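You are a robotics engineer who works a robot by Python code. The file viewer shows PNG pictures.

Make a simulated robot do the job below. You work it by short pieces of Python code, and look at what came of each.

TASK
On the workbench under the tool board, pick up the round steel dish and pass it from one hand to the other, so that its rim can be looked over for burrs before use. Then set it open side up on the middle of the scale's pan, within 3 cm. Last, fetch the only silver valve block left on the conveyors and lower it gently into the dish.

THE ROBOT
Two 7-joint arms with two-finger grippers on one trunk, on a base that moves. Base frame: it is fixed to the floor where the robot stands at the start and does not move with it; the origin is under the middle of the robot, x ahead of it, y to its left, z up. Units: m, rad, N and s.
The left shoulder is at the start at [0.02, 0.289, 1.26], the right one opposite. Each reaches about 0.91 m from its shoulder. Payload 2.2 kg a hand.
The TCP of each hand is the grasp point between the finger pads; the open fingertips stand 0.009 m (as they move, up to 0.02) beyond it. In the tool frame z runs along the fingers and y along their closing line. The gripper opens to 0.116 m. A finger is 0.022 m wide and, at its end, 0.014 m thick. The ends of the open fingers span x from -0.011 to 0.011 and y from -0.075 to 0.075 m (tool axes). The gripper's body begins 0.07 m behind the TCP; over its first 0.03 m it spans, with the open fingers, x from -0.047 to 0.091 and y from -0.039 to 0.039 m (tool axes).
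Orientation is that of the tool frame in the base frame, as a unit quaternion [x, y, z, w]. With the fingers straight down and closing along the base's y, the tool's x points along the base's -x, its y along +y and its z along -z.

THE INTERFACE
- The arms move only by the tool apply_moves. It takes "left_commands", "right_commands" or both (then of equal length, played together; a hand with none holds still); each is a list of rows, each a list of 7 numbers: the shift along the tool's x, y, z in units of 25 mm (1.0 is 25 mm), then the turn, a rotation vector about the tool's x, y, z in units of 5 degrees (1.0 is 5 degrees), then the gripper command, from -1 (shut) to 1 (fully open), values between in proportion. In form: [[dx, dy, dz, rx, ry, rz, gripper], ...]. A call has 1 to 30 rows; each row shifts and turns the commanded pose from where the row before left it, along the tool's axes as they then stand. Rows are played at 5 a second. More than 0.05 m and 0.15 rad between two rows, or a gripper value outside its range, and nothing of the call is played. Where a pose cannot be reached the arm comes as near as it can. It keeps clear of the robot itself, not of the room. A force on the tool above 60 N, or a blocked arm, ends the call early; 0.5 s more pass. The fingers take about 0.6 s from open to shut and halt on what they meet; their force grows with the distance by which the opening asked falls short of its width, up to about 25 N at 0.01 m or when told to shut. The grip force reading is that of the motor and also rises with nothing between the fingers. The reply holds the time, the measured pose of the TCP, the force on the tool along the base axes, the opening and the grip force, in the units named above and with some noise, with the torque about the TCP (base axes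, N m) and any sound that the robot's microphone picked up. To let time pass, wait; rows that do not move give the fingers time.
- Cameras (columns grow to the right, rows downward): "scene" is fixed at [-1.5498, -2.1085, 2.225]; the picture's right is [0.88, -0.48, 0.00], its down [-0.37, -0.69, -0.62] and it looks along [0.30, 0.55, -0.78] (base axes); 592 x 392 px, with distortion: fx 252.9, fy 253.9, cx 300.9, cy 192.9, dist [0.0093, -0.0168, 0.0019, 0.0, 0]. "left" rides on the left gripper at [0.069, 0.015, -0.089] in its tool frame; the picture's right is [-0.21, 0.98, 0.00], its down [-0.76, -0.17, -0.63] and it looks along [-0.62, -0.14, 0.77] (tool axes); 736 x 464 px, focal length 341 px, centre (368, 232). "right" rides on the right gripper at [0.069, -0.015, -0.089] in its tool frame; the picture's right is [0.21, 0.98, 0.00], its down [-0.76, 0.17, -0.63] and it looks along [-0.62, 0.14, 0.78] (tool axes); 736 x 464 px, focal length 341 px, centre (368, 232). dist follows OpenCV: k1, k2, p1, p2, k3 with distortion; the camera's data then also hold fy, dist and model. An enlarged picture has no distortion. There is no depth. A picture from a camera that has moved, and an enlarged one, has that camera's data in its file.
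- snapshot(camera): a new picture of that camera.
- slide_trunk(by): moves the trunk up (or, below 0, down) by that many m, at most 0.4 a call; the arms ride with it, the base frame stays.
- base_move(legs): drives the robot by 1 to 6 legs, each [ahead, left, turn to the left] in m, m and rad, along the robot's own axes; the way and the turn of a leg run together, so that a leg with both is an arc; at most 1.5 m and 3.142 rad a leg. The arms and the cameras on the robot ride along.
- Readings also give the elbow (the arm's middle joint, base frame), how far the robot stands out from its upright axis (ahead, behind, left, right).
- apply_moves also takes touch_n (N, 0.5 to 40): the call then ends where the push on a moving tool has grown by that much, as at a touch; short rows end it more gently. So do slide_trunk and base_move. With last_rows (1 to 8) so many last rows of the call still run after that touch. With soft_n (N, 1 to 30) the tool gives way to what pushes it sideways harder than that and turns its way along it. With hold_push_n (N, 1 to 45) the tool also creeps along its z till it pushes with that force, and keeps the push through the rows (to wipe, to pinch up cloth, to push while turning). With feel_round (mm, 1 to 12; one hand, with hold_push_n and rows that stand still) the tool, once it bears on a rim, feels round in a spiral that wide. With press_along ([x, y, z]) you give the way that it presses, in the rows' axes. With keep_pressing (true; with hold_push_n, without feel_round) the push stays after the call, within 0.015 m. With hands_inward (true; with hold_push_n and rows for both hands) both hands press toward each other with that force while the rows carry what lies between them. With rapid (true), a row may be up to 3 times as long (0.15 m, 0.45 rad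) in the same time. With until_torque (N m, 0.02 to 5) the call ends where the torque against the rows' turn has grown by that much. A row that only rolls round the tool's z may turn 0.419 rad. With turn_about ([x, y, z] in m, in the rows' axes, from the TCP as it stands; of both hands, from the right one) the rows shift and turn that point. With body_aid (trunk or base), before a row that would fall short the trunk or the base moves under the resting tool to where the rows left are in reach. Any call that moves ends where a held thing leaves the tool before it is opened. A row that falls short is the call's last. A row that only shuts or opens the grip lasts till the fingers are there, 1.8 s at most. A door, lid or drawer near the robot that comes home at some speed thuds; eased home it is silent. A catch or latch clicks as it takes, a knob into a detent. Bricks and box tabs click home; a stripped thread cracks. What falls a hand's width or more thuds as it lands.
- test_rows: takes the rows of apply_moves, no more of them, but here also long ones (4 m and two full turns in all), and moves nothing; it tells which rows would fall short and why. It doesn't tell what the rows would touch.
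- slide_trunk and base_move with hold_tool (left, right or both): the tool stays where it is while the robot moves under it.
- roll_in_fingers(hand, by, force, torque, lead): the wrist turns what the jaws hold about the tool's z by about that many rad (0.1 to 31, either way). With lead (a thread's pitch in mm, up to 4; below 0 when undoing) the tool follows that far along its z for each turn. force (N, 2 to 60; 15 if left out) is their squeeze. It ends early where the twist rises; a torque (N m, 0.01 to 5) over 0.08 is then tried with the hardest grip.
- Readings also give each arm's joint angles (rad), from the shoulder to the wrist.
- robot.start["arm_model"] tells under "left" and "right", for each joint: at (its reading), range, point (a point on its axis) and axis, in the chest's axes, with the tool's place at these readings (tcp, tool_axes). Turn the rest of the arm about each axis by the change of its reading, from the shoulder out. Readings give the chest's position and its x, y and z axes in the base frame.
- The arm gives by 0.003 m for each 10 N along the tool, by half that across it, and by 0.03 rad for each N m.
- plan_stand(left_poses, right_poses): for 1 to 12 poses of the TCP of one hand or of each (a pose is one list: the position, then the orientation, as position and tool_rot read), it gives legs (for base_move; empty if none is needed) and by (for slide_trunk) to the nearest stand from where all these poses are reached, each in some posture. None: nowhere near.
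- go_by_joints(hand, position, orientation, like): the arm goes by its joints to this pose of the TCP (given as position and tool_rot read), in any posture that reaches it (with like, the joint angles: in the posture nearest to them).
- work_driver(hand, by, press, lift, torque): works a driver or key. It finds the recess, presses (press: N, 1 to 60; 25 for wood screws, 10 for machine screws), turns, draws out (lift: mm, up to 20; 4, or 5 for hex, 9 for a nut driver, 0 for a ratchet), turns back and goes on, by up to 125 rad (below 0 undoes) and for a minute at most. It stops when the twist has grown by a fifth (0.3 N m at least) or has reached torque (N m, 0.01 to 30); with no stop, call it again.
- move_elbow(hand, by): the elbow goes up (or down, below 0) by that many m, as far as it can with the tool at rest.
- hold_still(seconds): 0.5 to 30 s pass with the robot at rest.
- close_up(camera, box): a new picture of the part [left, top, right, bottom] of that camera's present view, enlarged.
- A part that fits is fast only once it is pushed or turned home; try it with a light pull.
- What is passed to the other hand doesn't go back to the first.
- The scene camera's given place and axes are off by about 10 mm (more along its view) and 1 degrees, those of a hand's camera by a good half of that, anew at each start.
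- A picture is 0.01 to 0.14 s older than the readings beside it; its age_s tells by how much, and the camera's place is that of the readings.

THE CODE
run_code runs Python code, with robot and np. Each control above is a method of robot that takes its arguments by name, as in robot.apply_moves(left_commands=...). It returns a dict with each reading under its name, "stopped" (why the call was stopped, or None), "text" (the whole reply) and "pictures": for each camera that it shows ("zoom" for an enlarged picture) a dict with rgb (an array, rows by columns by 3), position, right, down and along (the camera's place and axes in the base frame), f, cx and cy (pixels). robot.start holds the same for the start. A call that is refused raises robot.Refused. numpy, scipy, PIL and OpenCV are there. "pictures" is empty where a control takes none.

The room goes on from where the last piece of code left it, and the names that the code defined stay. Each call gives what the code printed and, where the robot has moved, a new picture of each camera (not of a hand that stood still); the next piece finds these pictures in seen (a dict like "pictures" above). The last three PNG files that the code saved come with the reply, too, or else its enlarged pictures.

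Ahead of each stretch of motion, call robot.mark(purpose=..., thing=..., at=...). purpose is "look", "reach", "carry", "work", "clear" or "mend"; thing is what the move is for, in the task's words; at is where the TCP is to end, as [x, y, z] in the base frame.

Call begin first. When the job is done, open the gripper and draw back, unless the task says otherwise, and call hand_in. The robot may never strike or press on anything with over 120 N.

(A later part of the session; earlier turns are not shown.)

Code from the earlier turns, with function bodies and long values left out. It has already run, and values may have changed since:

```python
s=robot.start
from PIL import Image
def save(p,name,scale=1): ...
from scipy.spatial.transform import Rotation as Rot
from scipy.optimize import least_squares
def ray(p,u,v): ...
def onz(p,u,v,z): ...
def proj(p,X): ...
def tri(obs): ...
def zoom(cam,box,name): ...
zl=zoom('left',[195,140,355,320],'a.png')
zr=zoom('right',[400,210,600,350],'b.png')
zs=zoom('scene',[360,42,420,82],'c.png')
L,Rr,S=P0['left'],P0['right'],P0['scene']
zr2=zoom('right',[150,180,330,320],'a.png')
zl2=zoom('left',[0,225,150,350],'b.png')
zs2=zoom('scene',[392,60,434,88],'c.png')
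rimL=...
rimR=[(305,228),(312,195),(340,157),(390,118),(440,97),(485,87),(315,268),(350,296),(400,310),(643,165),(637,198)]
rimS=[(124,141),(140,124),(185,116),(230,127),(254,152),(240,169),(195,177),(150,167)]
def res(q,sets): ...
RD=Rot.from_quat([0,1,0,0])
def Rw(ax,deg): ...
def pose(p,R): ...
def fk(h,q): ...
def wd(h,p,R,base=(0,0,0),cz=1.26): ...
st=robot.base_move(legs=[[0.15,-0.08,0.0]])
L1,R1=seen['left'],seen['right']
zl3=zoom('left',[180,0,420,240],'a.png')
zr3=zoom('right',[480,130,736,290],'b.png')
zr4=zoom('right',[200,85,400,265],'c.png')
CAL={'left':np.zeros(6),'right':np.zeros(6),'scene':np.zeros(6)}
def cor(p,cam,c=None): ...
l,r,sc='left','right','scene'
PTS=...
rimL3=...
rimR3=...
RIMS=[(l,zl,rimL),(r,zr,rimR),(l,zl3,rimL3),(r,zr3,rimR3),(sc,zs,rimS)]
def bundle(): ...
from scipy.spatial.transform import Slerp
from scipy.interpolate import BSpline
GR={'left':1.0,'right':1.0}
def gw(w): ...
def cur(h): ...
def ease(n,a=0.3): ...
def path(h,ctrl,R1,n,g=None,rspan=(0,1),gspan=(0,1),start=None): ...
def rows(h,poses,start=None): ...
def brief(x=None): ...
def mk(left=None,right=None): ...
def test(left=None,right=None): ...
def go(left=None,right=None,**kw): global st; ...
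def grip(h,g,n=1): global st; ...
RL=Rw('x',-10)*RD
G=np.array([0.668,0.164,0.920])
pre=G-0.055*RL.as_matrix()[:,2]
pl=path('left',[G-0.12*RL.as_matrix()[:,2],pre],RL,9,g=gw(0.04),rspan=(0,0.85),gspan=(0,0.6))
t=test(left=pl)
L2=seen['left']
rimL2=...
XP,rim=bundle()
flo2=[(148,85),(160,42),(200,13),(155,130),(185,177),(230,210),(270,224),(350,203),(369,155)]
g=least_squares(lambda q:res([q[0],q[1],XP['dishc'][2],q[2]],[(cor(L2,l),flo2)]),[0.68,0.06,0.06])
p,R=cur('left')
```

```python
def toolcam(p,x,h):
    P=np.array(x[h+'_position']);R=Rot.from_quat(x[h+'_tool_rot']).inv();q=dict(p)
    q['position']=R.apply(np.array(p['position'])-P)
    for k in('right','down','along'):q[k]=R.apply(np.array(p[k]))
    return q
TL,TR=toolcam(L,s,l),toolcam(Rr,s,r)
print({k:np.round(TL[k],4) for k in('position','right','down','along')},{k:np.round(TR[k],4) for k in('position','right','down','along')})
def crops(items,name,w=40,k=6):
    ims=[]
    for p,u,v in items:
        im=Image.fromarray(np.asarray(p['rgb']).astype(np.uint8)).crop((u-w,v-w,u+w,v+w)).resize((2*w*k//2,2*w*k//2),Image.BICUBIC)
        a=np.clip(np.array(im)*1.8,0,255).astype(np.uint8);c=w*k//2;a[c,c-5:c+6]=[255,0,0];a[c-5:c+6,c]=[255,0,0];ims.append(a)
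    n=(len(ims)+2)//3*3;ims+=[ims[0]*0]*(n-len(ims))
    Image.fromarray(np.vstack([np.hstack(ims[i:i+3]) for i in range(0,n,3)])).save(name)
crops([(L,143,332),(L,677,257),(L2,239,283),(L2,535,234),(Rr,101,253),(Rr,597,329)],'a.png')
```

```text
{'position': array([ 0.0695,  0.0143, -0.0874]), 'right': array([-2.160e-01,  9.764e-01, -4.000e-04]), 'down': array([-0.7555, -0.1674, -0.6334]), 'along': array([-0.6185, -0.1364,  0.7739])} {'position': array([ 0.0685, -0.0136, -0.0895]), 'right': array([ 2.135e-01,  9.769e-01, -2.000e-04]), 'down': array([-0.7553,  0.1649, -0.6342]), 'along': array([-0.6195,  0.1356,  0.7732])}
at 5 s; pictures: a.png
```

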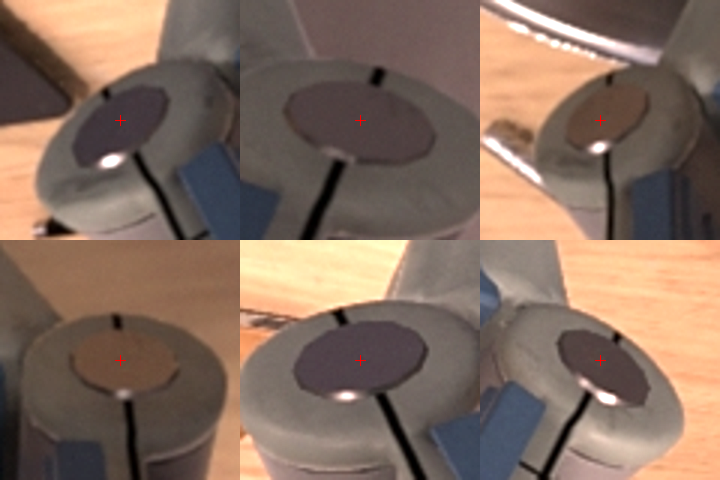

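```python
PINS=[(l,TL,0.1142,0,(143,333),(677,257)),(l,TL,0.0387,1,(241,282),(536,234)),(r,TR,0.1144,0,(101,252),(597,330))]
def bundle():
    names=list(PTS);X0=[tri([(p,u,v) for c,p,u,v in PTS[n]])[0] for n in names]
    x0=np.r_[np.zeros(18),np.ravel(X0),0.014,0.012,-0.025,-0.016,0.668,0.092,0.923,0.075]
    def F(x):
        C={l:x[:6],r:x[6:12],sc:x[12:18]};out=[]
        for c in C:
            k=1.0 if c==sc else 0.55
            out+=list(C[c][:3]/(0.012*k))+list(C[c][3:]/(0.007*k))
        for i,n in enumerate(names):
            X=x[18+3*i:21+3*i]
            for c,p,u,v in PTS[n]:
                e=(proj(cor(p,c,C[c]),X)[0]-[u,v])/np.hypot(1.0,p['f']*0.002);out+=list(e)
        q=x[-4:]
        for c,p,pts in RIMS:
            out+=list(np.array(res(q,[(cor(p,c,C[c]),pts)]))/(0.0015 if c!=sc else 0.003))
        out+=list((q[:2]-x[18:20])/0.0005)
        w=x[-8:-4]
        for c,p,op,k,a,b in PINS:
            pp=proj(cor(p,c,C[c]),np.array([[w[0],-op/2-w[1],w[2+k]],[w[0],op/2+w[1],w[2+k]]]))
            out+=list(((pp-np.array([a,b]))/2.0).ravel())
        out.append((w[0]-0.014)/0.003)
        return np.array(out)
    f=least_squares(F,x0,loss='soft_l1');x=f.x
    cov=np.linalg.inv(f.jac.T@f.jac);sd=np.sqrt(np.diag(cov))
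    CAL[l],CAL[r],CAL[sc]=x[:6],x[6:12],x[12:18]
    print('rms',np.sqrt(np.mean(f.fun**2)),'max',np.abs(f.fun).max(),'pins',np.round(x[-8:-4],4),np.round(f.fun[-13:],1))
    for c in CAL: print(c,np.round(CAL[c],4))
    for i,n in enumerate(names): print(n,np.round(x[18+3*i:21+3*i],4),np.round(sd[18+3*i:21+3*i],4))
    print('rim',np.round(x[-4:],4),np.round(sd[-4:],4))
    return {n:x[18+3*i:21+3*i] for i,n in enumerate(names)},x[-4:]
XP,rim=bundle()
for uv in [(322,188),(440,165),(199,227),(590,154)]:
    o,d=ray(cor(TL,l),*uv);print(o+d*(0.011-o[0])/d[0])
```

```text
rms 1.1383738053671197 max 10.450389157181093 pins [-0.0096  0.034  -0.0017  0.0156] [  0.6  -0.8   2.   -0.6   4.5  -0.   -3.6   2.2 -10.5  -1.1  -0.3   0.6
  -7.9]
left [-0.0045 -0.0031 -0.0016 -0.0016 -0.0148  0.0022]
right [-0.0004  0.0015 -0.0144 -0.003  -0.0164 -0.0006]
scene [-0.006  -0.0007  0.0038 -0.0003  0.0006 -0.0022]
dishc [0.6561 0.0926 0.8812] [0.0069 0.0014 0.0047]
b1 [ 0.7919 -0.0351  0.8741] [0.0071 0.0016 0.0045]
b2 [0.7996 0.0055 0.8735] [0.0071 0.0016 0.0047]
b3 [0.8084 0.0463 0.874 ] [0.0072 0.0017 0.0049]
c1 [ 0.9268 -0.0887  0.8723] [0.0076 0.002  0.0048]
c2 [0.9102 0.1932 0.8712] [0.0077 0.0019 0.0051]
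c3 [1.0541 0.2045 0.8731] [0.0087 0.0022 0.0052]
c4 [ 1.0705 -0.0763  0.8738] [0.0081 0.0022 0.0049]
lcd1 [ 0.655  -0.3326  0.8906] [0.0073 0.0017 0.004 ]
lcd2 [ 0.6787 -0.3324  0.8909] [0.0074 0.0018 0.004 ]
lcd3 [ 0.6542 -0.3916  0.8922] [0.0074 0.0019 0.0055]
lcd4 [ 0.6781 -0.3917  0.8918] [0.0074 0.0019 0.0055]
logo [ 0.8424 -0.3619  0.8915] [0.0077 0.002  0.004 ]
knot [ 0.5428 -0.231   0.8744] [0.0071 0.0019 0.0066]
card [ 0.6324 -0.5447  0.8748] [0.0077 0.0045 0.0079]
corner [1.1341 0.5584 0.8886] [0.019  0.021  0.0111]
rim [0.6561 0.0925 0.9112 0.0757] [0.0069 0.0013 0.0046 0.0003]
[ 0.011      -0.01980994  0.04199253]
[0.011      0.02797018 0.04229025]
[ 0.011      -0.06992466  0.03002977]
[0.011      0.0769798  0.03054776]
at 5 s; pictures: none, as the robot has not moved
```

```python
def bundle(show=True):
    names=list(PTS);X0=[tri([(p,u,v) for c,p,u,v in PTS[n]])[0] for n in names]
    x0=np.r_[np.zeros(18),np.ravel(X0),0.014,0.06,0.03,-0.025,-0.016,0.668,0.092,0.923,0.075]
    def F(x):
        C={l:x[:6],r:x[6:12],sc:x[12:18]};out=[]
        for c in C:
            k=1.0 if c==sc else 0.55
            out+=list(C[c][:3]/(0.012*k))+list(C[c][3:]/(0.007*k))
        for i,n in enumerate(names):
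            X=x[18+3*i:21+3*i]
            for c,p,u,v in PTS[n]:
                e=(proj(cor(p,c,C[c]),X)[0]-[u,v])/np.hypot(1.0,p['f']*0.002);out+=list(e)
        q=x[-4:]
        for c,p,pts in RIMS:
            out+=list(np.array(res(q,[(cor(p,c,C[c]),pts)]))/(0.0015 if c!=sc else 0.003))
        out+=list((q[:2]-x[18:20])/0.0005)
        w=x[-9:-4]
        for c,p,op,k,a,b in PINS:
            pp=proj(cor(p,c,C[c]),np.array([[w[0],-w[1+k],w[3+k]],[w[0],w[1+k],w[3+k]]]))
            out+=list(((pp-np.array([a,b]))/2.0).ravel())
        out.append((w[0]-0.014)/0.005)
        return np.array(out)
    f=least_squares(F,x0,loss='soft_l1');x=f.x
    cov=np.linalg.inv(f.jac.T@f.jac);sd=np.sqrt(np.diag(cov))
    CAL[l],CAL[r],CAL[sc]=x[:6],x[6:12],x[12:18]
    print('rms',np.sqrt(np.mean(f.fun**2)),'max',np.abs(f.fun).max(),'pins',np.round(x[-9:-4],4),np.round(f.fun[-13:],1))
    for c in CAL: print(c,np.round(CAL[c],4))
    for i,n in enumerate(names): print(n,np.round(x[18+3*i:21+3*i],4),np.round(sd[18+3*i:21+3*i],4))
    print('rim',np.round(x[-4:],4),np.round(sd[-4:],4))
    return {n:x[18+3*i:21+3*i] for i,n in enumerate(names)},x[-4:]
def meancam(h,n=12):
    cs=[]
    for i in range(n):
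        x=robot.snapshot(camera=h)
        if h+'_position' not in x: return None
        cs.append(toolcam(x['pictures'][h],x,h))
    q=dict(cs[0])
    for k in('position','right','down','along'):q[k]=np.mean([c[k] for c in cs],0)
    return q
x=robot.snapshot(camera='left');print(x.keys(),x['text'])
TL['position']=np.array([0.069,0.015,-0.089]);TR['position']=np.array([0.069,-0.015,-0.089])
XP,rim=bundle()
for uv in [(322,188),(440,165),(199,227),(590,154)]:
    o,d=ray(cor(TL,l),*uv);print(o+d*(0.011-o[0])/d[0])
```

```text
dict_keys(['stopped', 'text', 'taken', 'pictures']) taken
rms 0.5064679445094469 max 2.586649057774697 pins [ 0.0111  0.0584  0.0368 -0.0336 -0.0213] [ 0.2 -0.3 -0.3  0.1  0.  -0.4  0.1  0.4 -0.1 -0.4  0.4  1.  -0.6]
left [-0.0059  0.002  -0.0014 -0.0052 -0.0038  0.0067]
right [ 0.0018 -0.0099 -0.0171  0.0018 -0.0034  0.0021]
scene [-0.0049  0.002   0.0043  0.0006 -0.0032 -0.0007]
dishc [0.6664 0.0896 0.8877] [0.0039 0.0008 0.0032]
b1 [ 0.8011 -0.0364  0.8806] [0.0039 0.001  0.0031]
b2 [0.8088 0.0037 0.8801] [0.004  0.001  0.0033]
b3 [0.8175 0.0441 0.8806] [0.0041 0.0012 0.0035]
c1 [ 0.9359 -0.0897  0.8785] [0.0045 0.0016 0.0036]
c2 [0.9203 0.1898 0.8764] [0.0047 0.0012 0.0037]
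c3 [1.0643 0.2015 0.8783] [0.0059 0.0015 0.0039]
c4 [ 1.0799 -0.0778  0.8794] [0.0051 0.0017 0.0038]
lcd1 [ 0.6659 -0.3311  0.8961] [0.004  0.0011 0.0029]
lcd2 [ 0.6896 -0.3309  0.8964] [0.004  0.0012 0.0029]
lcd3 [ 0.6643 -0.3899  0.8994] [0.0044 0.0014 0.0047]
lcd4 [ 0.6883 -0.3902  0.8989] [0.0044 0.0014 0.0046]
logo [ 0.8536 -0.3615  0.8967] [0.0043 0.0014 0.0031]
knot [ 0.5536 -0.229   0.8804] [0.0042 0.0015 0.0059]
card [ 0.6413 -0.5424  0.8845] [0.0049 0.0043 0.0071]
corner [1.1488 0.5573 0.8858] [0.0181 0.0206 0.0105]
rim [0.6663 0.0897 0.9176 0.0746] [0.0038 0.0008 0.0031 0.0003]
[ 0.011      -0.01900613  0.01777933]
[0.011      0.02109396 0.01809859]
[ 0.011      -0.06094356  0.00773057]
[0.011      0.06238994 0.00831449]
at 5 s; pictures: none, as the robot has not moved
```

```python
G=np.array([0.666,0.1605,0.9135])
robot.mark(purpose='reach',thing='round steel dish',at=G.tolist())
go(left=path('left',[G],RL,5))
L3=st['pictures'].get('left')
if L3 is not None: save(L3,'a.png')
if st['stopped'] is None and np.linalg.norm(st['left_contact_force'])<3:
    grip('left',-1)
```

```text
stopped None t 6.5
left [0.6674, 0.1613, 0.9142] [0.0, 0.996, -0.088, 0.001] F [0.5, -0.1, 0.1] T [-0.01, 0.0, 0.0] open 0.0387 grip 0.1 q [2.093, 0.106, 0.134, 1.695, 0.017, -0.405, -0.042]
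right [0.5717, -0.2958, 1.2008] [0.0, 1.0, 0.0, -0.001] F [0.4, -0.1, 1.2] T [0.01, 0.02, -0.01] open 0.1144 grip 0.0 q [2.756, 0.328, 0.48, 2.007, -0.553, -0.99, 0.689]
  left_elbow: [0.5001, 0.2428, 1.4148]
  right_elbow: [0.3274, -0.4727, 1.5737]
  left joints allow a turn about the tool's z of: [3.84, -3.316]
  trunk travel left (down, up): [-0.403, 0.087]
  robot x, y, heading: [0.1504, -0.082, -0.002]
  stands out: [0.563, 0.295, 0.381, 0.467]
  chest position: [0.1559, -0.0796, 1.2584]
stopped None t 7.4
left [0.6673, 0.1613, 0.9147] [0.001, 0.996, -0.088, 0.0] F [-1.4, -0.5, 0.1] T [-0.02, 0.01, -0.04] open 0.0023 grip 23.2 q [2.094, 0.108, 0.134, 1.695, 0.017, -0.408, -0.044]
right [0.5718, -0.296, 1.2007] [0.0, 1.0, 0.0, -0.001] F [-0.2, 0.5, -0.1] T [-0.03, -0.03, 0.02] open 0.1144 grip 0.0 q [2.756, 0.328, 0.48, 2.007, -0.553, -0.99, 0.689]
  left_mean force: [-0.05, -0.55, 0.46]
  left_elbow: [0.5001, 0.2428, 1.4148]
  right_mean force: [-0.09, 0.03, 0.14]
  right_elbow: [0.3274, -0.4727, 1.5737]
  left joints allow a turn about the tool's z of: [3.84, -3.316]
  trunk travel left (down, up): [-0.403, 0.087]
  robot x, y, heading: [0.1505, -0.082, -0.002]
  stands out: [0.563, 0.295, 0.381, 0.467]
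  chest position: [0.1558, -0.0798, 1.2584]
at 7 s; pictures: scene, left
```

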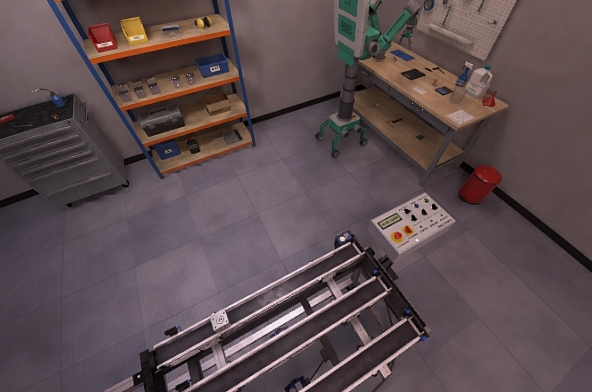

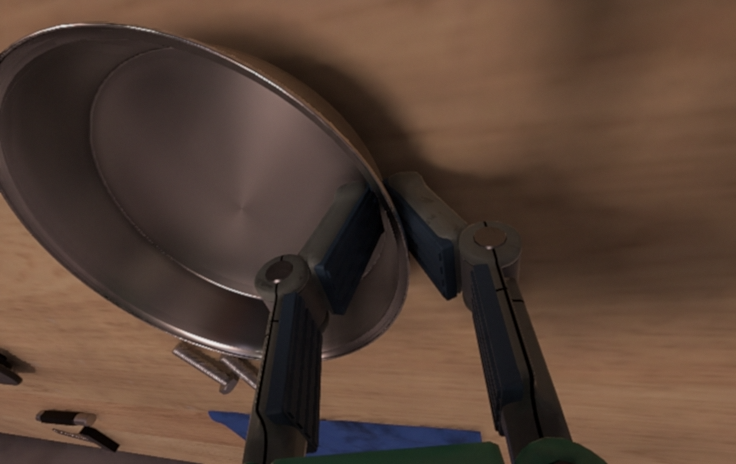

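```python
L4=seen['left']
zg=zoom('left',[270,150,510,330],'a.png')
for uv in [(371,190),(341,315),(391,190),(452,298),(322,188),(307,318),(440,165),(489,292)]:
    o,d=ray(cor(TL,l),*uv);print(uv,np.round(o+d*(0.011-o[0])/d[0],4),np.round(o+d*(-0.011-o[0])/d[0],4))
```

```text
(371, 190) [ 0.011  -0.002   0.0108] [-0.011  -0.0064  0.0459]
(341, 315) [ 0.011  -0.0089 -0.0363] [-0.011  -0.016  -0.0192]
(391, 190) [0.011  0.0044 0.0087] [-0.011   0.0024  0.0429]
(452, 298) [ 0.011   0.0148 -0.0359] [-0.011   0.0167 -0.0186]
(322, 188) [ 0.011  -0.019   0.0178] [-0.011  -0.0299  0.0555]
(307, 318) [ 0.011  -0.0167 -0.0359] [-0.011  -0.0267 -0.0186]
(440, 165) [0.011  0.0211 0.0181] [-0.011   0.0255  0.0559]
(489, 292) [ 0.011   0.0223 -0.0357] [-0.011   0.0271 -0.0183]
at 7 s; pictures: a.png
```

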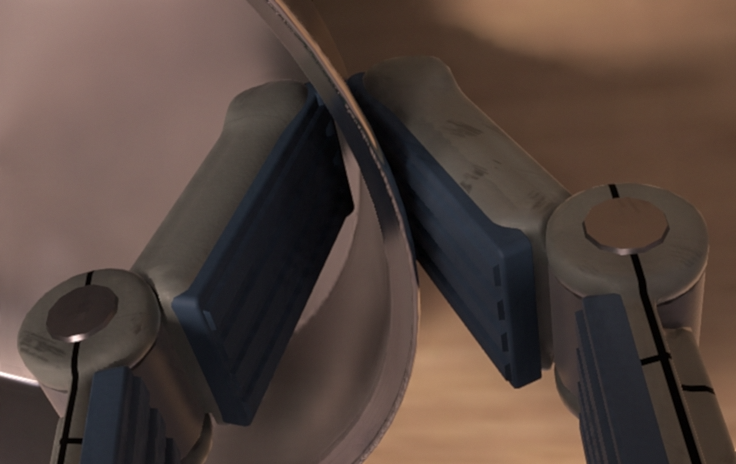

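```python
robot.mark(purpose='carry',thing='round steel dish',at=[0.64,0.0,1.04])
p,R=cur('left')
go(left=path('left',[p+[0,0,0.03],p+[-0.002,-0.008,0.06]],RL,7))
```

```text
stopped None t 9.1
left [0.6655, 0.1538, 0.9753] [-0.001, 0.996, -0.086, 0.0] F [-0.3, -0.2, -2.7] T [0.17, 0.0, -0.01] open 0.0026 grip 22.9 q [2.239, 0.084, 0.134, 1.754, 0.028, -0.485, -0.009]
right [0.572, -0.296, 1.2006] [0.0, 1.0, 0.0, -0.001] F [-0.5, -0.2, 0.0] T [0.01, 0.0, -0.01] open 0.1144 grip 0.0 q [2.756, 0.328, 0.48, 2.007, -0.553, -0.99, 0.689]
  left_elbow: [0.4734, 0.233, 1.4597]
  right_elbow: [0.3274, -0.4727, 1.5737]
  left joints allow a turn about the tool's z of: [3.84, -2.618]
  trunk travel left (down, up): [-0.403, 0.087]
  robot x, y, heading: [0.1505, -0.082, -0.002]
  stands out: [0.562, 0.295, 0.371, 0.467]
  chest position: [0.1562, -0.0798, 1.2584]
at 9 s; pictures: scene, left
```

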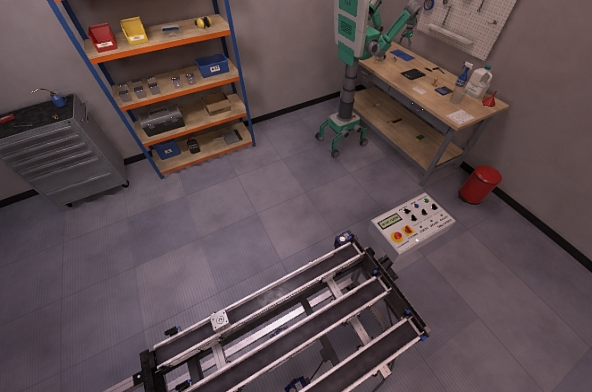

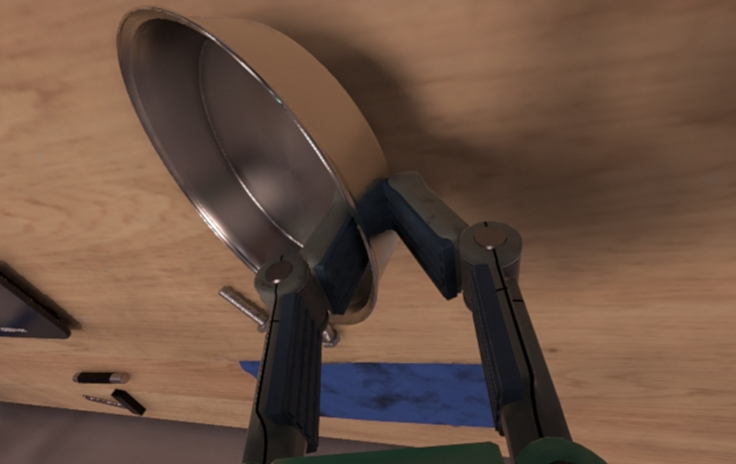

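```python
L5=seen['left']
RAD=0.0746
def fitdish(sets,c0,n0,centre=(),show=True):
    n0=np.array(n0,float);n0/=np.linalg.norm(n0);e1=np.cross(n0,[1,0,0.01]);e1/=np.linalg.norm(e1);e2=np.cross(n0,e1)
    th=np.linspace(0,2*np.pi,2000)
    def circ(x):
        n=n0+x[3]*e1+x[4]*e2;n/=np.linalg.norm(n);a=np.cross(n,e1);a/=np.linalg.norm(a);b=np.cross(n,a)
        return n,x[:3]+RAD*(np.outer(np.cos(th),a)+np.outer(np.sin(th),b))
    def F(x):
        n,C=circ(x);out=[]
        for c,p,pts in sets:
            U=proj(cor(p,c),C)
            for a in pts:
                i=np.argmin(np.linalg.norm(U[:-1]-a,axis=1));t=U[i+1]-U[i];t/=np.linalg.norm(t);e=np.array(a)-U[i]
                out.append(t[0]*e[1]-t[1]*e[0])
        for c,p,u,v in centre: out+=list(proj(cor(p,c),x[:3]-0.030*n)[0]-[u,v])
        return np.array(out)
    f=least_squares(F,np.r_[c0,0,0],loss='soft_l1',x_scale=[.01,.01,.01,.1,.1],diff_step=None)
    n,_=circ(f.x)
    if show: print('rim centre',np.round(f.x[:3],4),'n',np.round(n,3),'tilt',round(np.degrees(np.arccos(n[2])),1),'res',np.round(f.fun,1))
    return f.x[:3],n
rim5=[(117,45),(124,18),(150,7),(190,20),(235,55),(280,100),(320,155),(350,205),(377,280),(373,310),(350,324),(124,85),(145,137),(175,190),(210,231),(245,262)]
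c,n=fitdish([(l,L5,rim5)],[0.666,0.08,0.95],[0,-0.39,0.92])
p,R=cur('left');cT=R.inv().apply(c-p);nT=R.inv().apply(n);print(cT,nT)
zoom('scene',[360,36,408,68],'a.png');zoom('left',[270,150,510,330],'b.png');
```

```text
rim centre [0.6672 0.0821 0.9418] n [-0.008 -0.476  0.88 ] tilt 28.4 res [-0.6 -0.5  0.6  1.6 -0.4 -0.1 -1.7 -1.1  1.2  0.8 -1.2 -0.2  1.   3.2
  0.7 -3.5]
[-0.0015339  -0.06490153  0.04527803] [ 0.00935882 -0.61937843 -0.7850368 ]
at 9 s; pictures: a.png, b.png
```

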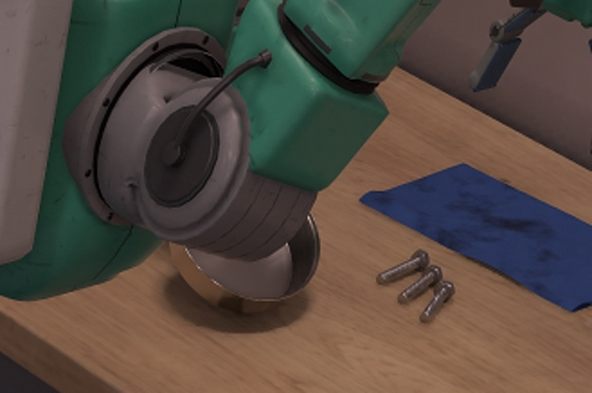

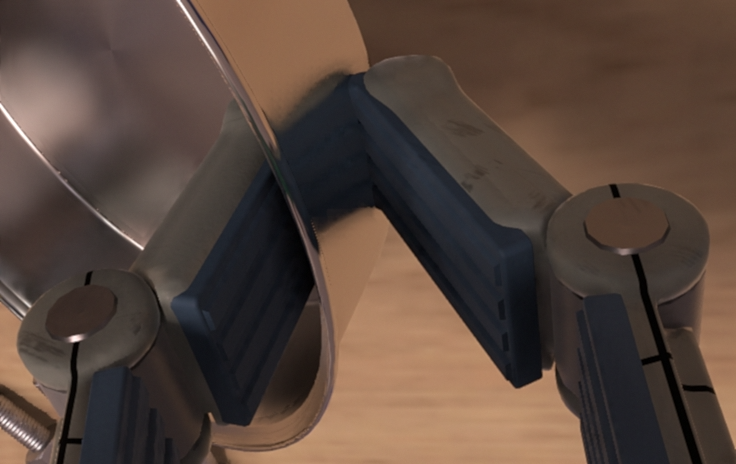

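```python
HC=np.array([0.65,-0.10,1.05])
RLh=Rw('x',-38)*RD; RRh=Rw('x',35)*RD
pL=HC-RLh.apply(cT)
tipR=HC+[0,-0.068,-0.020]; GRp=tipR-0.018*RRh.as_matrix()[:,2]
app=np.array([0,-np.sin(np.radians(20)),np.cos(np.radians(20))])
p,R=cur('left')
pl=path('left',[p+[0,-0.01,0.07],pL],RLh,16,rspan=(0,0.7))
pr=path('right',[GRp+0.13*app,GRp+0.07*app],RRh,16,g=gw(0.04),rspan=(0,0.9),gspan=(0,0.5))
print(pL,GRp)
t=test(left=pl,right=pr)
if 'every row is in reach' in t['text']:
    robot.mark(purpose='carry',thing='round steel dish',at=pL.tolist())
    go(left=pl,right=pr)
```

```text
[ 0.6484661  -0.02098096  1.0457222 ] [ 0.65       -0.17832438  1.04474474]
left_commands 16 max step 0.018227914958142948 max turn 0.0626231637301485
right_commands 16 max step 0.014134729912943025 max turn 0.06060202478000645
every row is in reach
stopped stopped in row 6 (left hand): the held thing left the tool; the commanded pose is now the measured one t 10.7
left [0.6619, 0.1155, 1.0223] [0.0, 0.982, -0.191, -0.002] F [-0.1, 0.3, 0.2] T [-0.03, 0.01, 0.0] open 0.0 grip 19.8 q [2.295, 0.234, 0.257, 1.782, 0.077, -0.545, -0.066]
right [0.605, -0.2635, 1.1833] [-0.002, 0.995, 0.103, -0.001] F [0.2, 0.0, -1.0] T [0.02, -0.01, -0.03] open 0.0651 grip 0.0 q [2.621, 0.394, 0.534, 1.925, -0.49, -0.892, 0.625]
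  left_elbow: [0.4574, 0.284, 1.4721]
  right_elbow: [0.3637, -0.4918, 1.5467]
  left joints allow a turn about the tool's z of: [3.84, -3.316]
  right joints allow a turn about the tool's z of: [3.316, -4.014]
  trunk travel left (down, up): [-0.403, 0.087]
  robot x, y, heading: [0.1504, -0.082, -0.002]
  stands out: [0.562, 0.295, 0.432, 0.491]
  chest position: [0.1565, -0.0798, 1.2608]
  stopped in row 6 (left hand): the held thing left the tool; the commanded pose is now the measured one
at 11 s; pictures: scene, right, left
```

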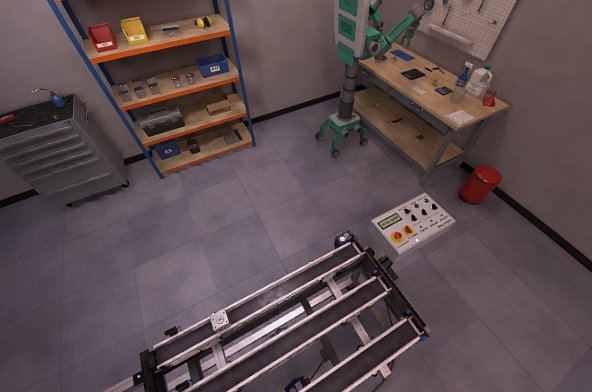

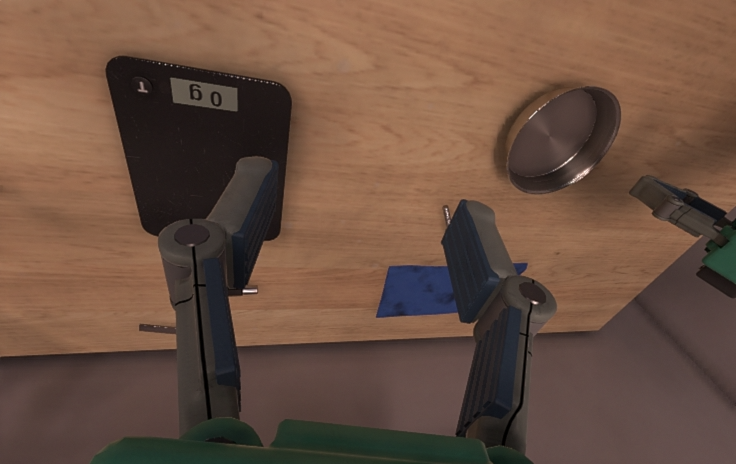

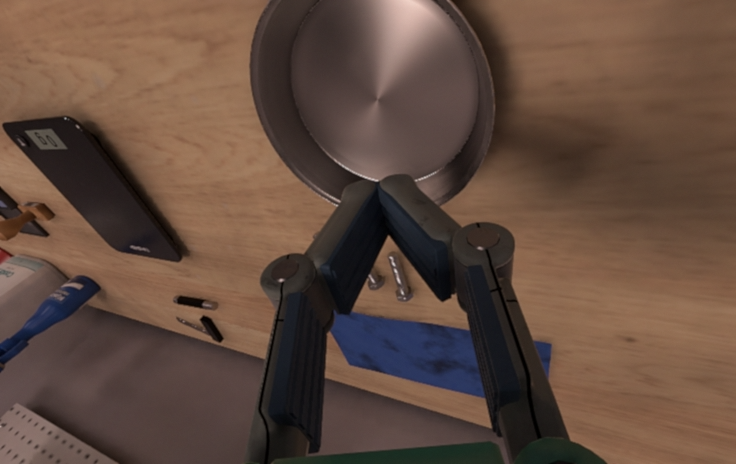

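```python
import shutil
shutil.copy('b.png','old_grip.bak');shutil.copy('a.png','old_scene.bak')
GR['right']=gw(0.066);GR['left']=-1
L6,R6=seen['left'],seen['right']
print(st['text'])
zr6=zoom('right',[470,60,670,210],'a.png')
zs6=zoom('scene',[369,50,390,64],'b.png')
print(tri([(cor(L6,l),378,99),(cor(R6,r),551,135)]))
rim6=[(250,60),(257,22),(270,1),(256,105),(275,147),(305,182),(332,201),(445,203),(475,174),(492,135),(494,90),(481,45),(452,2)]
c,n=fitdish([(l,L6,rim6)],[0.666,0.09,0.918],[0,0,1],centre=[(l,L6,378,99),(r,R6,551,135)])
# earlier picture with the dish hanging: enlarge
im=Image.open('old_scene.bak').crop((150,200,350,345)).resize((800,580),Image.LANCZOS)
Image.fromarray(np.clip(np.array(im)*1.8,0,255).astype(np.uint8)).save('c.png')
```

```text
t: 10.7
left_position: [0.6619, 0.1155, 1.0223]
left_tool_rot: [0.0, 0.982, -0.191, -0.002]
left_contact_force: [-0.1, 0.3, 0.2]
left_wrist_torque: [-0.03, 0.01, 0.0]
left_opening: 0.0
left_grip_force: 19.8
left_joint angles: [2.295, 0.234, 0.257, 1.782, 0.077, -0.545, -0.066]
left_elbow: [0.4574, 0.284, 1.4721]
right_position: [0.605, -0.2635, 1.1833]
right_tool_rot: [-0.002, 0.995, 0.103, -0.001]
right_contact_force: [0.2, 0.0, -1.0]
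right_wrist_torque: [0.02, -0.01, -0.03]
right_opening: 0.0651
right_grip_force: 0.0
right_joint angles: [2.621, 0.394, 0.534, 1.925, -0.49, -0.892, 0.625]
right_elbow: [0.3637, -0.4918, 1.5467]
left joints allow a turn about the tool's z of: [3.84, -3.316]
right joints allow a turn about the tool's z of: [3.316, -4.014]
trunk travel left (down, up): [-0.403, 0.087]
robot x, y, heading: [0.1504, -0.082, -0.002]
stands out: [0.562, 0.295, 0.432, 0.491]
chest position: [0.1565, -0.0798, 1.2608]
chest axes: [[1.0, 0.0015, -0.0048], [-0.0015, 1.0, 0.0002], [0.0048, -0.0002, 1.0]]
stopped in row 6 (left hand): the held thing left the tool; the commanded pose is now the measured one
(array([0.66357138, 0.06303886, 0.89023537]), [0.0006057942596227266, 0.0006057942596224098])
rim centre [0.6647 0.0623 0.9178] n [ 0.007 -0.001  1.   ] tilt 0.4 res [ 0.2  0.6 -1.6 -0.2 -0.2 -0.2 -0.1 -0.1 -0.6 -0.2  0.1  0.2  0.1  0.5
 -0.9 -2.   0.2]
at 11 s; pictures: a.png, b.png, c.png
```

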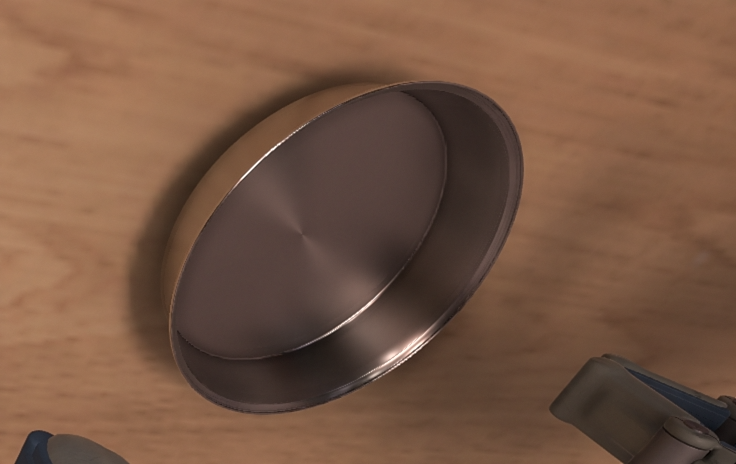

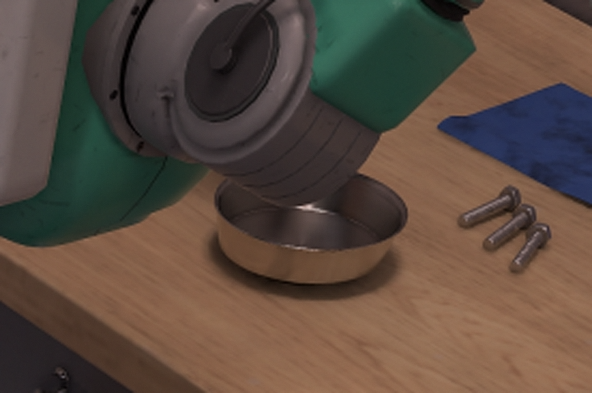

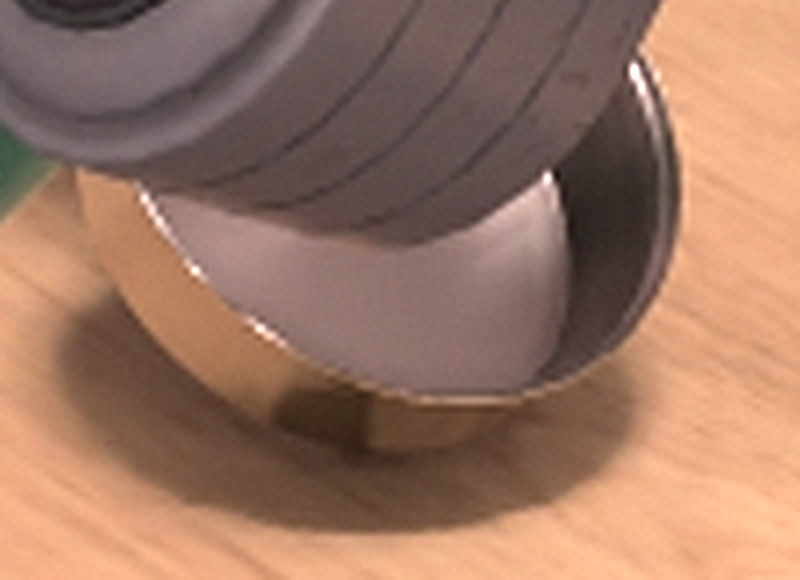

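```python
G=np.array([0.6645,0.131,0.9035]);zt=RL.as_matrix()[:,2]
robot.mark(purpose='mend',thing='round steel dish',at=G.tolist())
go(left=path('left',[G-0.085*zt,G-0.055*zt,G-0.014*zt],RL,9,g=gw(0.025),rspan=(0,0.55),gspan=(0,0.2)))
```

```text
stopped None t 13.9
left [0.6625, 0.1359, 0.9159] [0.0, 0.996, -0.087, 0.0] F [-0.1, -0.3, 0.0] T [0.0, 0.0, 0.0] open 0.0237 grip 0.1 q [2.1, 0.054, 0.155, 1.703, 0.037, -0.393, -0.005]
right [0.6042, -0.2643, 1.1833] [-0.001, 0.995, 0.103, 0.001] F [0.0, 0.1, 0.2] T [0.03, -0.02, 0.01] open 0.0651 grip 0.1 q [2.623, 0.394, 0.534, 1.927, -0.492, -0.89, 0.625]
  left_elbow: [0.4968, 0.2253, 1.4175]
  right_elbow: [0.3637, -0.4918, 1.5467]
  left joints allow a turn about the tool's z of: [3.84, -2.793]
  trunk travel left (down, up): [-0.403, 0.087]
  robot x, y, heading: [0.1505, -0.082, -0.002]
  stands out: [0.56, 0.295, 0.359, 0.491]
  chest position: [0.1561, -0.0801, 1.2608]
at 14 s; pictures: scene, left
```

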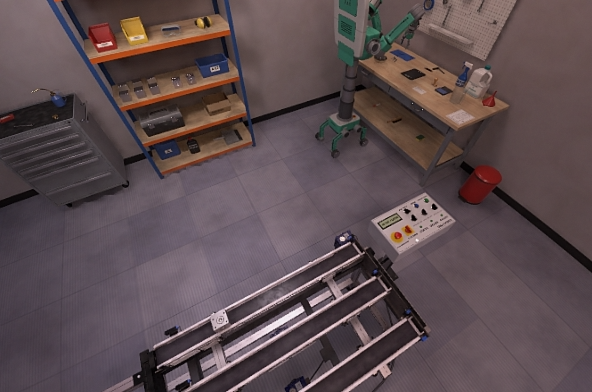

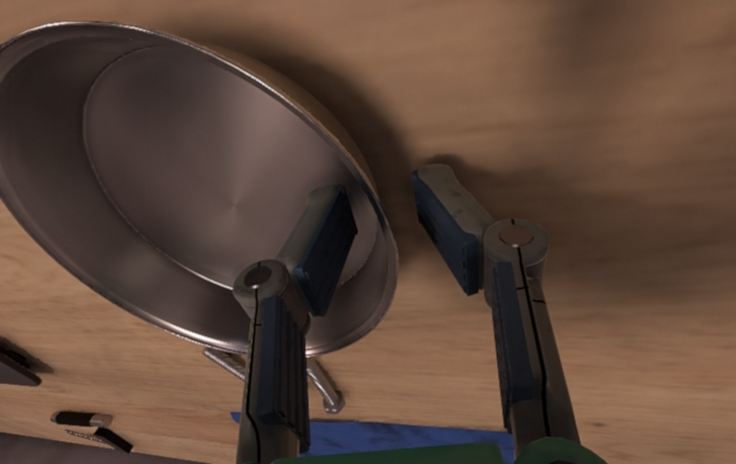

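```python
L7=seen['left'];print(onz(cor(L7,l),235,204,0.8877))
G=np.array([0.6645,0.1305,0.9035])
go(left=path('left',[G+0.002*zt],RL,8),touch_n=2.0)
zoom('left',[270,150,510,330],'a.png');zoom('right',[500,60,700,210],'b.png');
```

```text
[0.6646578  0.06552145 0.8877    ]
stopped stopped in row 5 (left hand): the force on the tool changed by as much as was asked; the commanded pose now lies on the row's line, as far along as the tool got t 15.5
left [0.6652, 0.1314, 0.9102] [0.0, 0.996, -0.087, 0.0] F [-0.3, 0.2, 0.6] T [-0.04, 0.03, 0.01] open 0.0237 grip 0.1 q [2.084, 0.047, 0.157, 1.691, 0.038, -0.389, -0.002]
right [0.6042, -0.2643, 1.1832] [-0.001, 0.995, 0.103, 0.0] F [-0.3, 0.1, -0.8] T [-0.02, -0.02, 0.02] open 0.0651 grip 0.0 q [2.623, 0.394, 0.534, 1.927, -0.492, -0.89, 0.625]
  left_elbow: [0.5016, 0.2219, 1.4121]
  right_elbow: [0.3637, -0.4918, 1.5467]
  left joints allow a turn about the tool's z of: [3.84, -2.793]
  trunk travel left (down, up): [-0.403, 0.087]
  robot x, y, heading: [0.1504, -0.082, -0.002]
  stands out: [0.562, 0.295, 0.356, 0.491]
  chest position: [0.156, -0.0801, 1.2608]
  stopped in row 5 (left hand): the force on the tool changed by as much as was asked; the commanded pose now lies on the row's line, as far along as the tool got
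at 15 s; pictures: scene, left, a.png, b.png
```

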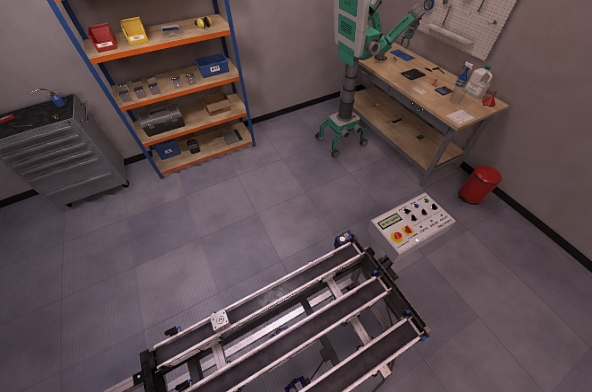

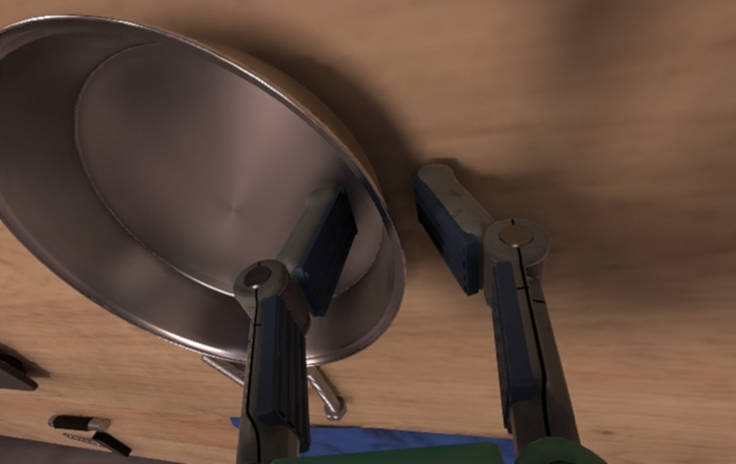

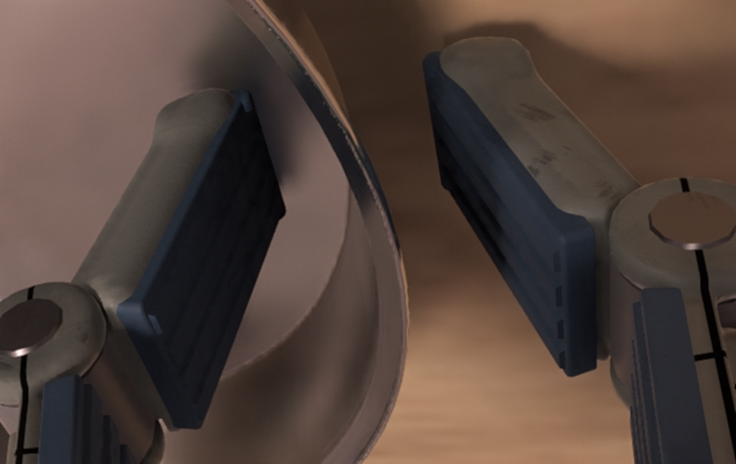

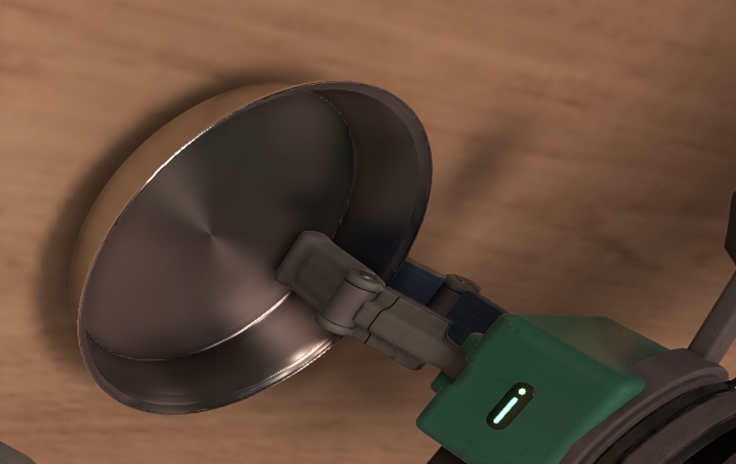

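```python
L8=seen['left']
zl8=zoom('left',[0,0,440,380],'a.png')
zr8=robot.close_up(camera='right',box=[500,60,700,210])['pictures']['zoom']
print('floor centre',tri([(cor(L8,l),233,209),(cor(zr8,r),211,234)]),tri([(cor(L8,l),233,209),(cor(L6,l),378,99)]))
p,R=cur('left')
for X in ([0.011,-0.012,0.018],[-0.011,-0.012,0.018],[0.011,-0.025,0.02],[-0.011,-0.025,0.02]):
    W=p+R.apply(X);print(np.round(W,4),proj(cor(zr8,r),W),proj(cor(L8,l),W))
zr9=zoom('right',[560,120,620,165],'b.png')
```

```text
floor centre (array([0.66420631, 0.06401751, 0.88833832]), [1.9123227900893876e-05, 1.9123227900794485e-05]) (array([0.66636638, 0.06068506, 0.88485224]), [0.00030422832222009157, 0.00030422832222008745])
[0.6542 0.1165 0.8946] [[328.11682256 235.03122932]] [[342.55178081 186.23108525]]
[0.6762 0.1165 0.8946] [[297.86989243 280.20508448]] [[357.42973052 234.37670293]]
[0.6542 0.1033 0.8948] [[305.11636651 231.3341201 ]] [[307.14849673 189.91246584]]
[0.6762 0.1033 0.8948] [[275.27919891 276.9907867 ]] [[325.28908961 236.49229829]]
at 15 s; pictures: a.png, b.png
```

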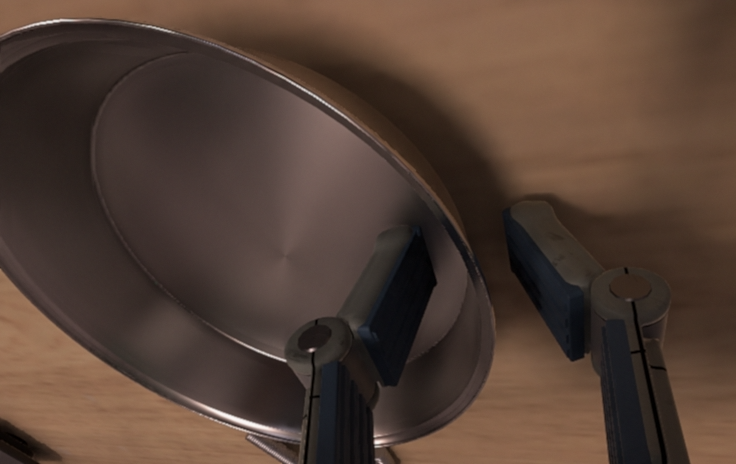

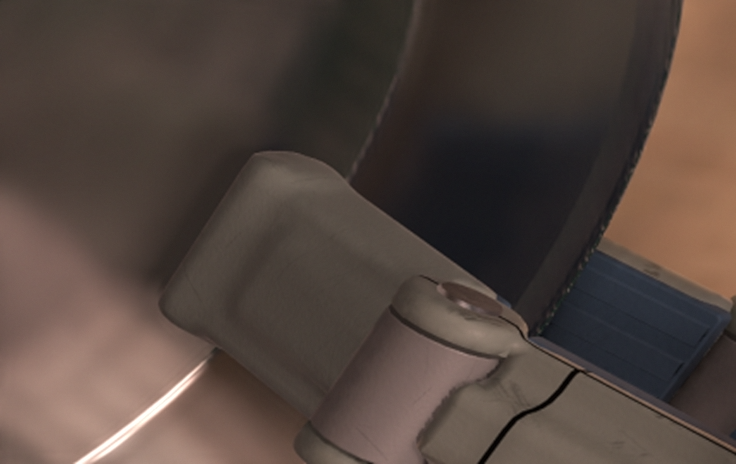

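```python
go(left=path('left',[[0.6645,0.1305,0.9025]],RL,5),touch_n=4.0)
```

```text
stopped stopped in row 3 (left hand): the force on the tool changed by as much as was asked; the commanded pose now lies on the row's line, as far along as the tool got t 16.6
left [0.6651, 0.1315, 0.91] [0.0, 0.996, -0.088, 0.0] F [0.2, 0.8, 0.7] T [0.0, 0.02, 0.01] open 0.0237 grip 0.0 q [2.084, 0.049, 0.159, 1.691, 0.038, -0.389, -0.003]
right [0.6042, -0.2644, 1.1832] [-0.001, 0.995, 0.103, 0.001] F [0.6, 0.0, 0.0] T [0.0, 0.0, -0.01] open 0.0651 grip 0.1 q [2.623, 0.394, 0.534, 1.925, -0.492, -0.89, 0.625]
  left_elbow: [0.5, 0.2184, 1.4122]
  right_elbow: [0.3637, -0.4918, 1.5467]
  left joints allow a turn about the tool's z of: [3.84, -2.793]
  trunk travel left (down, up): [-0.403, 0.087]
  robot x, y, heading: [0.1504, -0.082, -0.002]
  stands out: [0.562, 0.295, 0.357, 0.491]
  chest position: [0.1553, -0.0798, 1.2589]
  stopped in row 3 (left hand): the force on the tool changed by as much as was asked; the commanded pose now lies on the row's line, as far along as the tool got
at 17 s; pictures: scene
```

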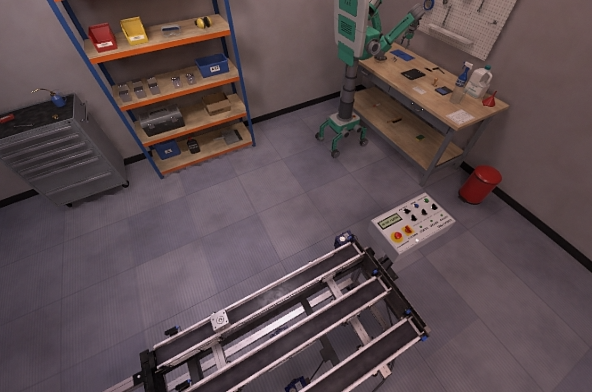

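```python
grip('left',-1)
p,R=cur('left');tip=p+0.016*R.as_matrix()[:,2]
ps=[]
for u in ease(9):
    Ru=Rw('x',-(10+27*u))*RD
    ps.append((tip+[0,0,0.025*u]-0.016*Ru.as_matrix()[:,2],Ru,-1))
robot.mark(purpose='carry',thing='round steel dish',at=ps[-1][0].tolist())
go(left=ps)
A=robot.snapshot(camera='left')['pictures']['left'];save(A,'a.png')
st=robot.hold_still(seconds=1.0);brief()
B=robot.snapshot(camera='left')['pictures']['left']
Image.fromarray(np.clip(np.abs(A['rgb'].astype(int)-B['rgb'].astype(int))*5,0,255).astype(np.uint8)).save('b.png')
zoom('left',[270,150,510,330],'c.png');
```

```text
stopped None t 17.6
left [0.6633, 0.1306, 0.9121] [-0.001, 0.996, -0.09, 0.0] F [0.7, -0.9, 1.3] T [-0.05, 0.06, 0.08] open 0.0042 grip 24.2 q [2.084, 0.051, 0.159, 1.691, 0.04, -0.393, -0.002]
right [0.6041, -0.2648, 1.1833] [-0.001, 0.995, 0.103, 0.001] F [0.5, -0.4, -0.1] T [0.0, 0.03, -0.01] open 0.0651 grip 0.0 q [2.623, 0.394, 0.534, 1.925, -0.492, -0.89, 0.625]
  left_mean force: [0.5, -0.68, 2.09]
  left_elbow: [0.5016, 0.22, 1.4129]
  right_mean force: [-0.21, 0.25, -0.14]
  right_elbow: [0.3637, -0.4918, 1.5467]
  left joints allow a turn about the tool's z of: [3.84, -2.793]
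  trunk travel left (down, up): [-0.403, 0.087]
  robot x, y, heading: [0.1504, -0.082, -0.002]
  stands out: [0.561, 0.295, 0.357, 0.491]
  chest position: [0.1553, -0.0802, 1.2589]
stopped None t 19.7
left [0.6635, 0.1395, 0.9309] [-0.001, 0.95, -0.313, 0.001] F [-0.7, 1.4, -3.1] T [0.22, -0.01, 0.0] open 0.0044 grip 24.5 q [1.97, 0.532, 0.422, 1.669, 0.04, -0.506, -0.307]
right [0.6053, -0.2636, 1.1843] [-0.001, 0.995, 0.103, 0.001] F [0.9, -0.1, -0.3] T [-0.01, -0.01, 0.0] open 0.0651 grip 0.1 q [2.623, 0.394, 0.534, 1.927, -0.492, -0.89, 0.625]
  left_elbow: [0.4756, 0.3833, 1.3588]
  right_elbow: [0.3637, -0.4918, 1.5467]
  left joints allow a turn about the tool's z of: [3.491, -4.014]
  trunk travel left (down, up): [-0.403, 0.087]
  robot x, y, heading: [0.1504, -0.082, -0.002]
  stands out: [0.569, 0.295, 0.544, 0.489]
  chest position: [0.1556, -0.0779, 1.2587]
stopped None t 20.7
left [0.6642, 0.1397, 0.9326] [-0.001, 0.95, -0.313, 0.001] F [-0.1, -0.7, -3.4] T [0.18, -0.01, 0.02] open 0.0044 grip 24.6 q [1.974, 0.532, 0.421, 1.67, 0.04, -0.508, -0.307]
right [0.6053, -0.2637, 1.1842] [-0.001, 0.995, 0.103, 0.0] F [-0.3, 0.3, -0.2] T [0.01, 0.04, 0.01] open 0.0651 grip 0.1 q [2.623, 0.394, 0.534, 1.927, -0.492, -0.89, 0.627]
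  left_mean force: [0.01, 0.35, -2.97]
  left_elbow: [0.4742, 0.3812, 1.3581]
  right_mean force: [0.15, -0.03, -0.09]
  right_elbow: [0.3637, -0.4918, 1.5467]
  trunk travel left (down, up): [-0.403, 0.087]
  robot x, y, heading: [0.1504, -0.082, -0.002]
  stands out: [0.569, 0.295, 0.544, 0.489]
  chest position: [0.1556, -0.0781, 1.2587]
at 21 s; pictures: scene, left, a.png, b.png, c.png
```

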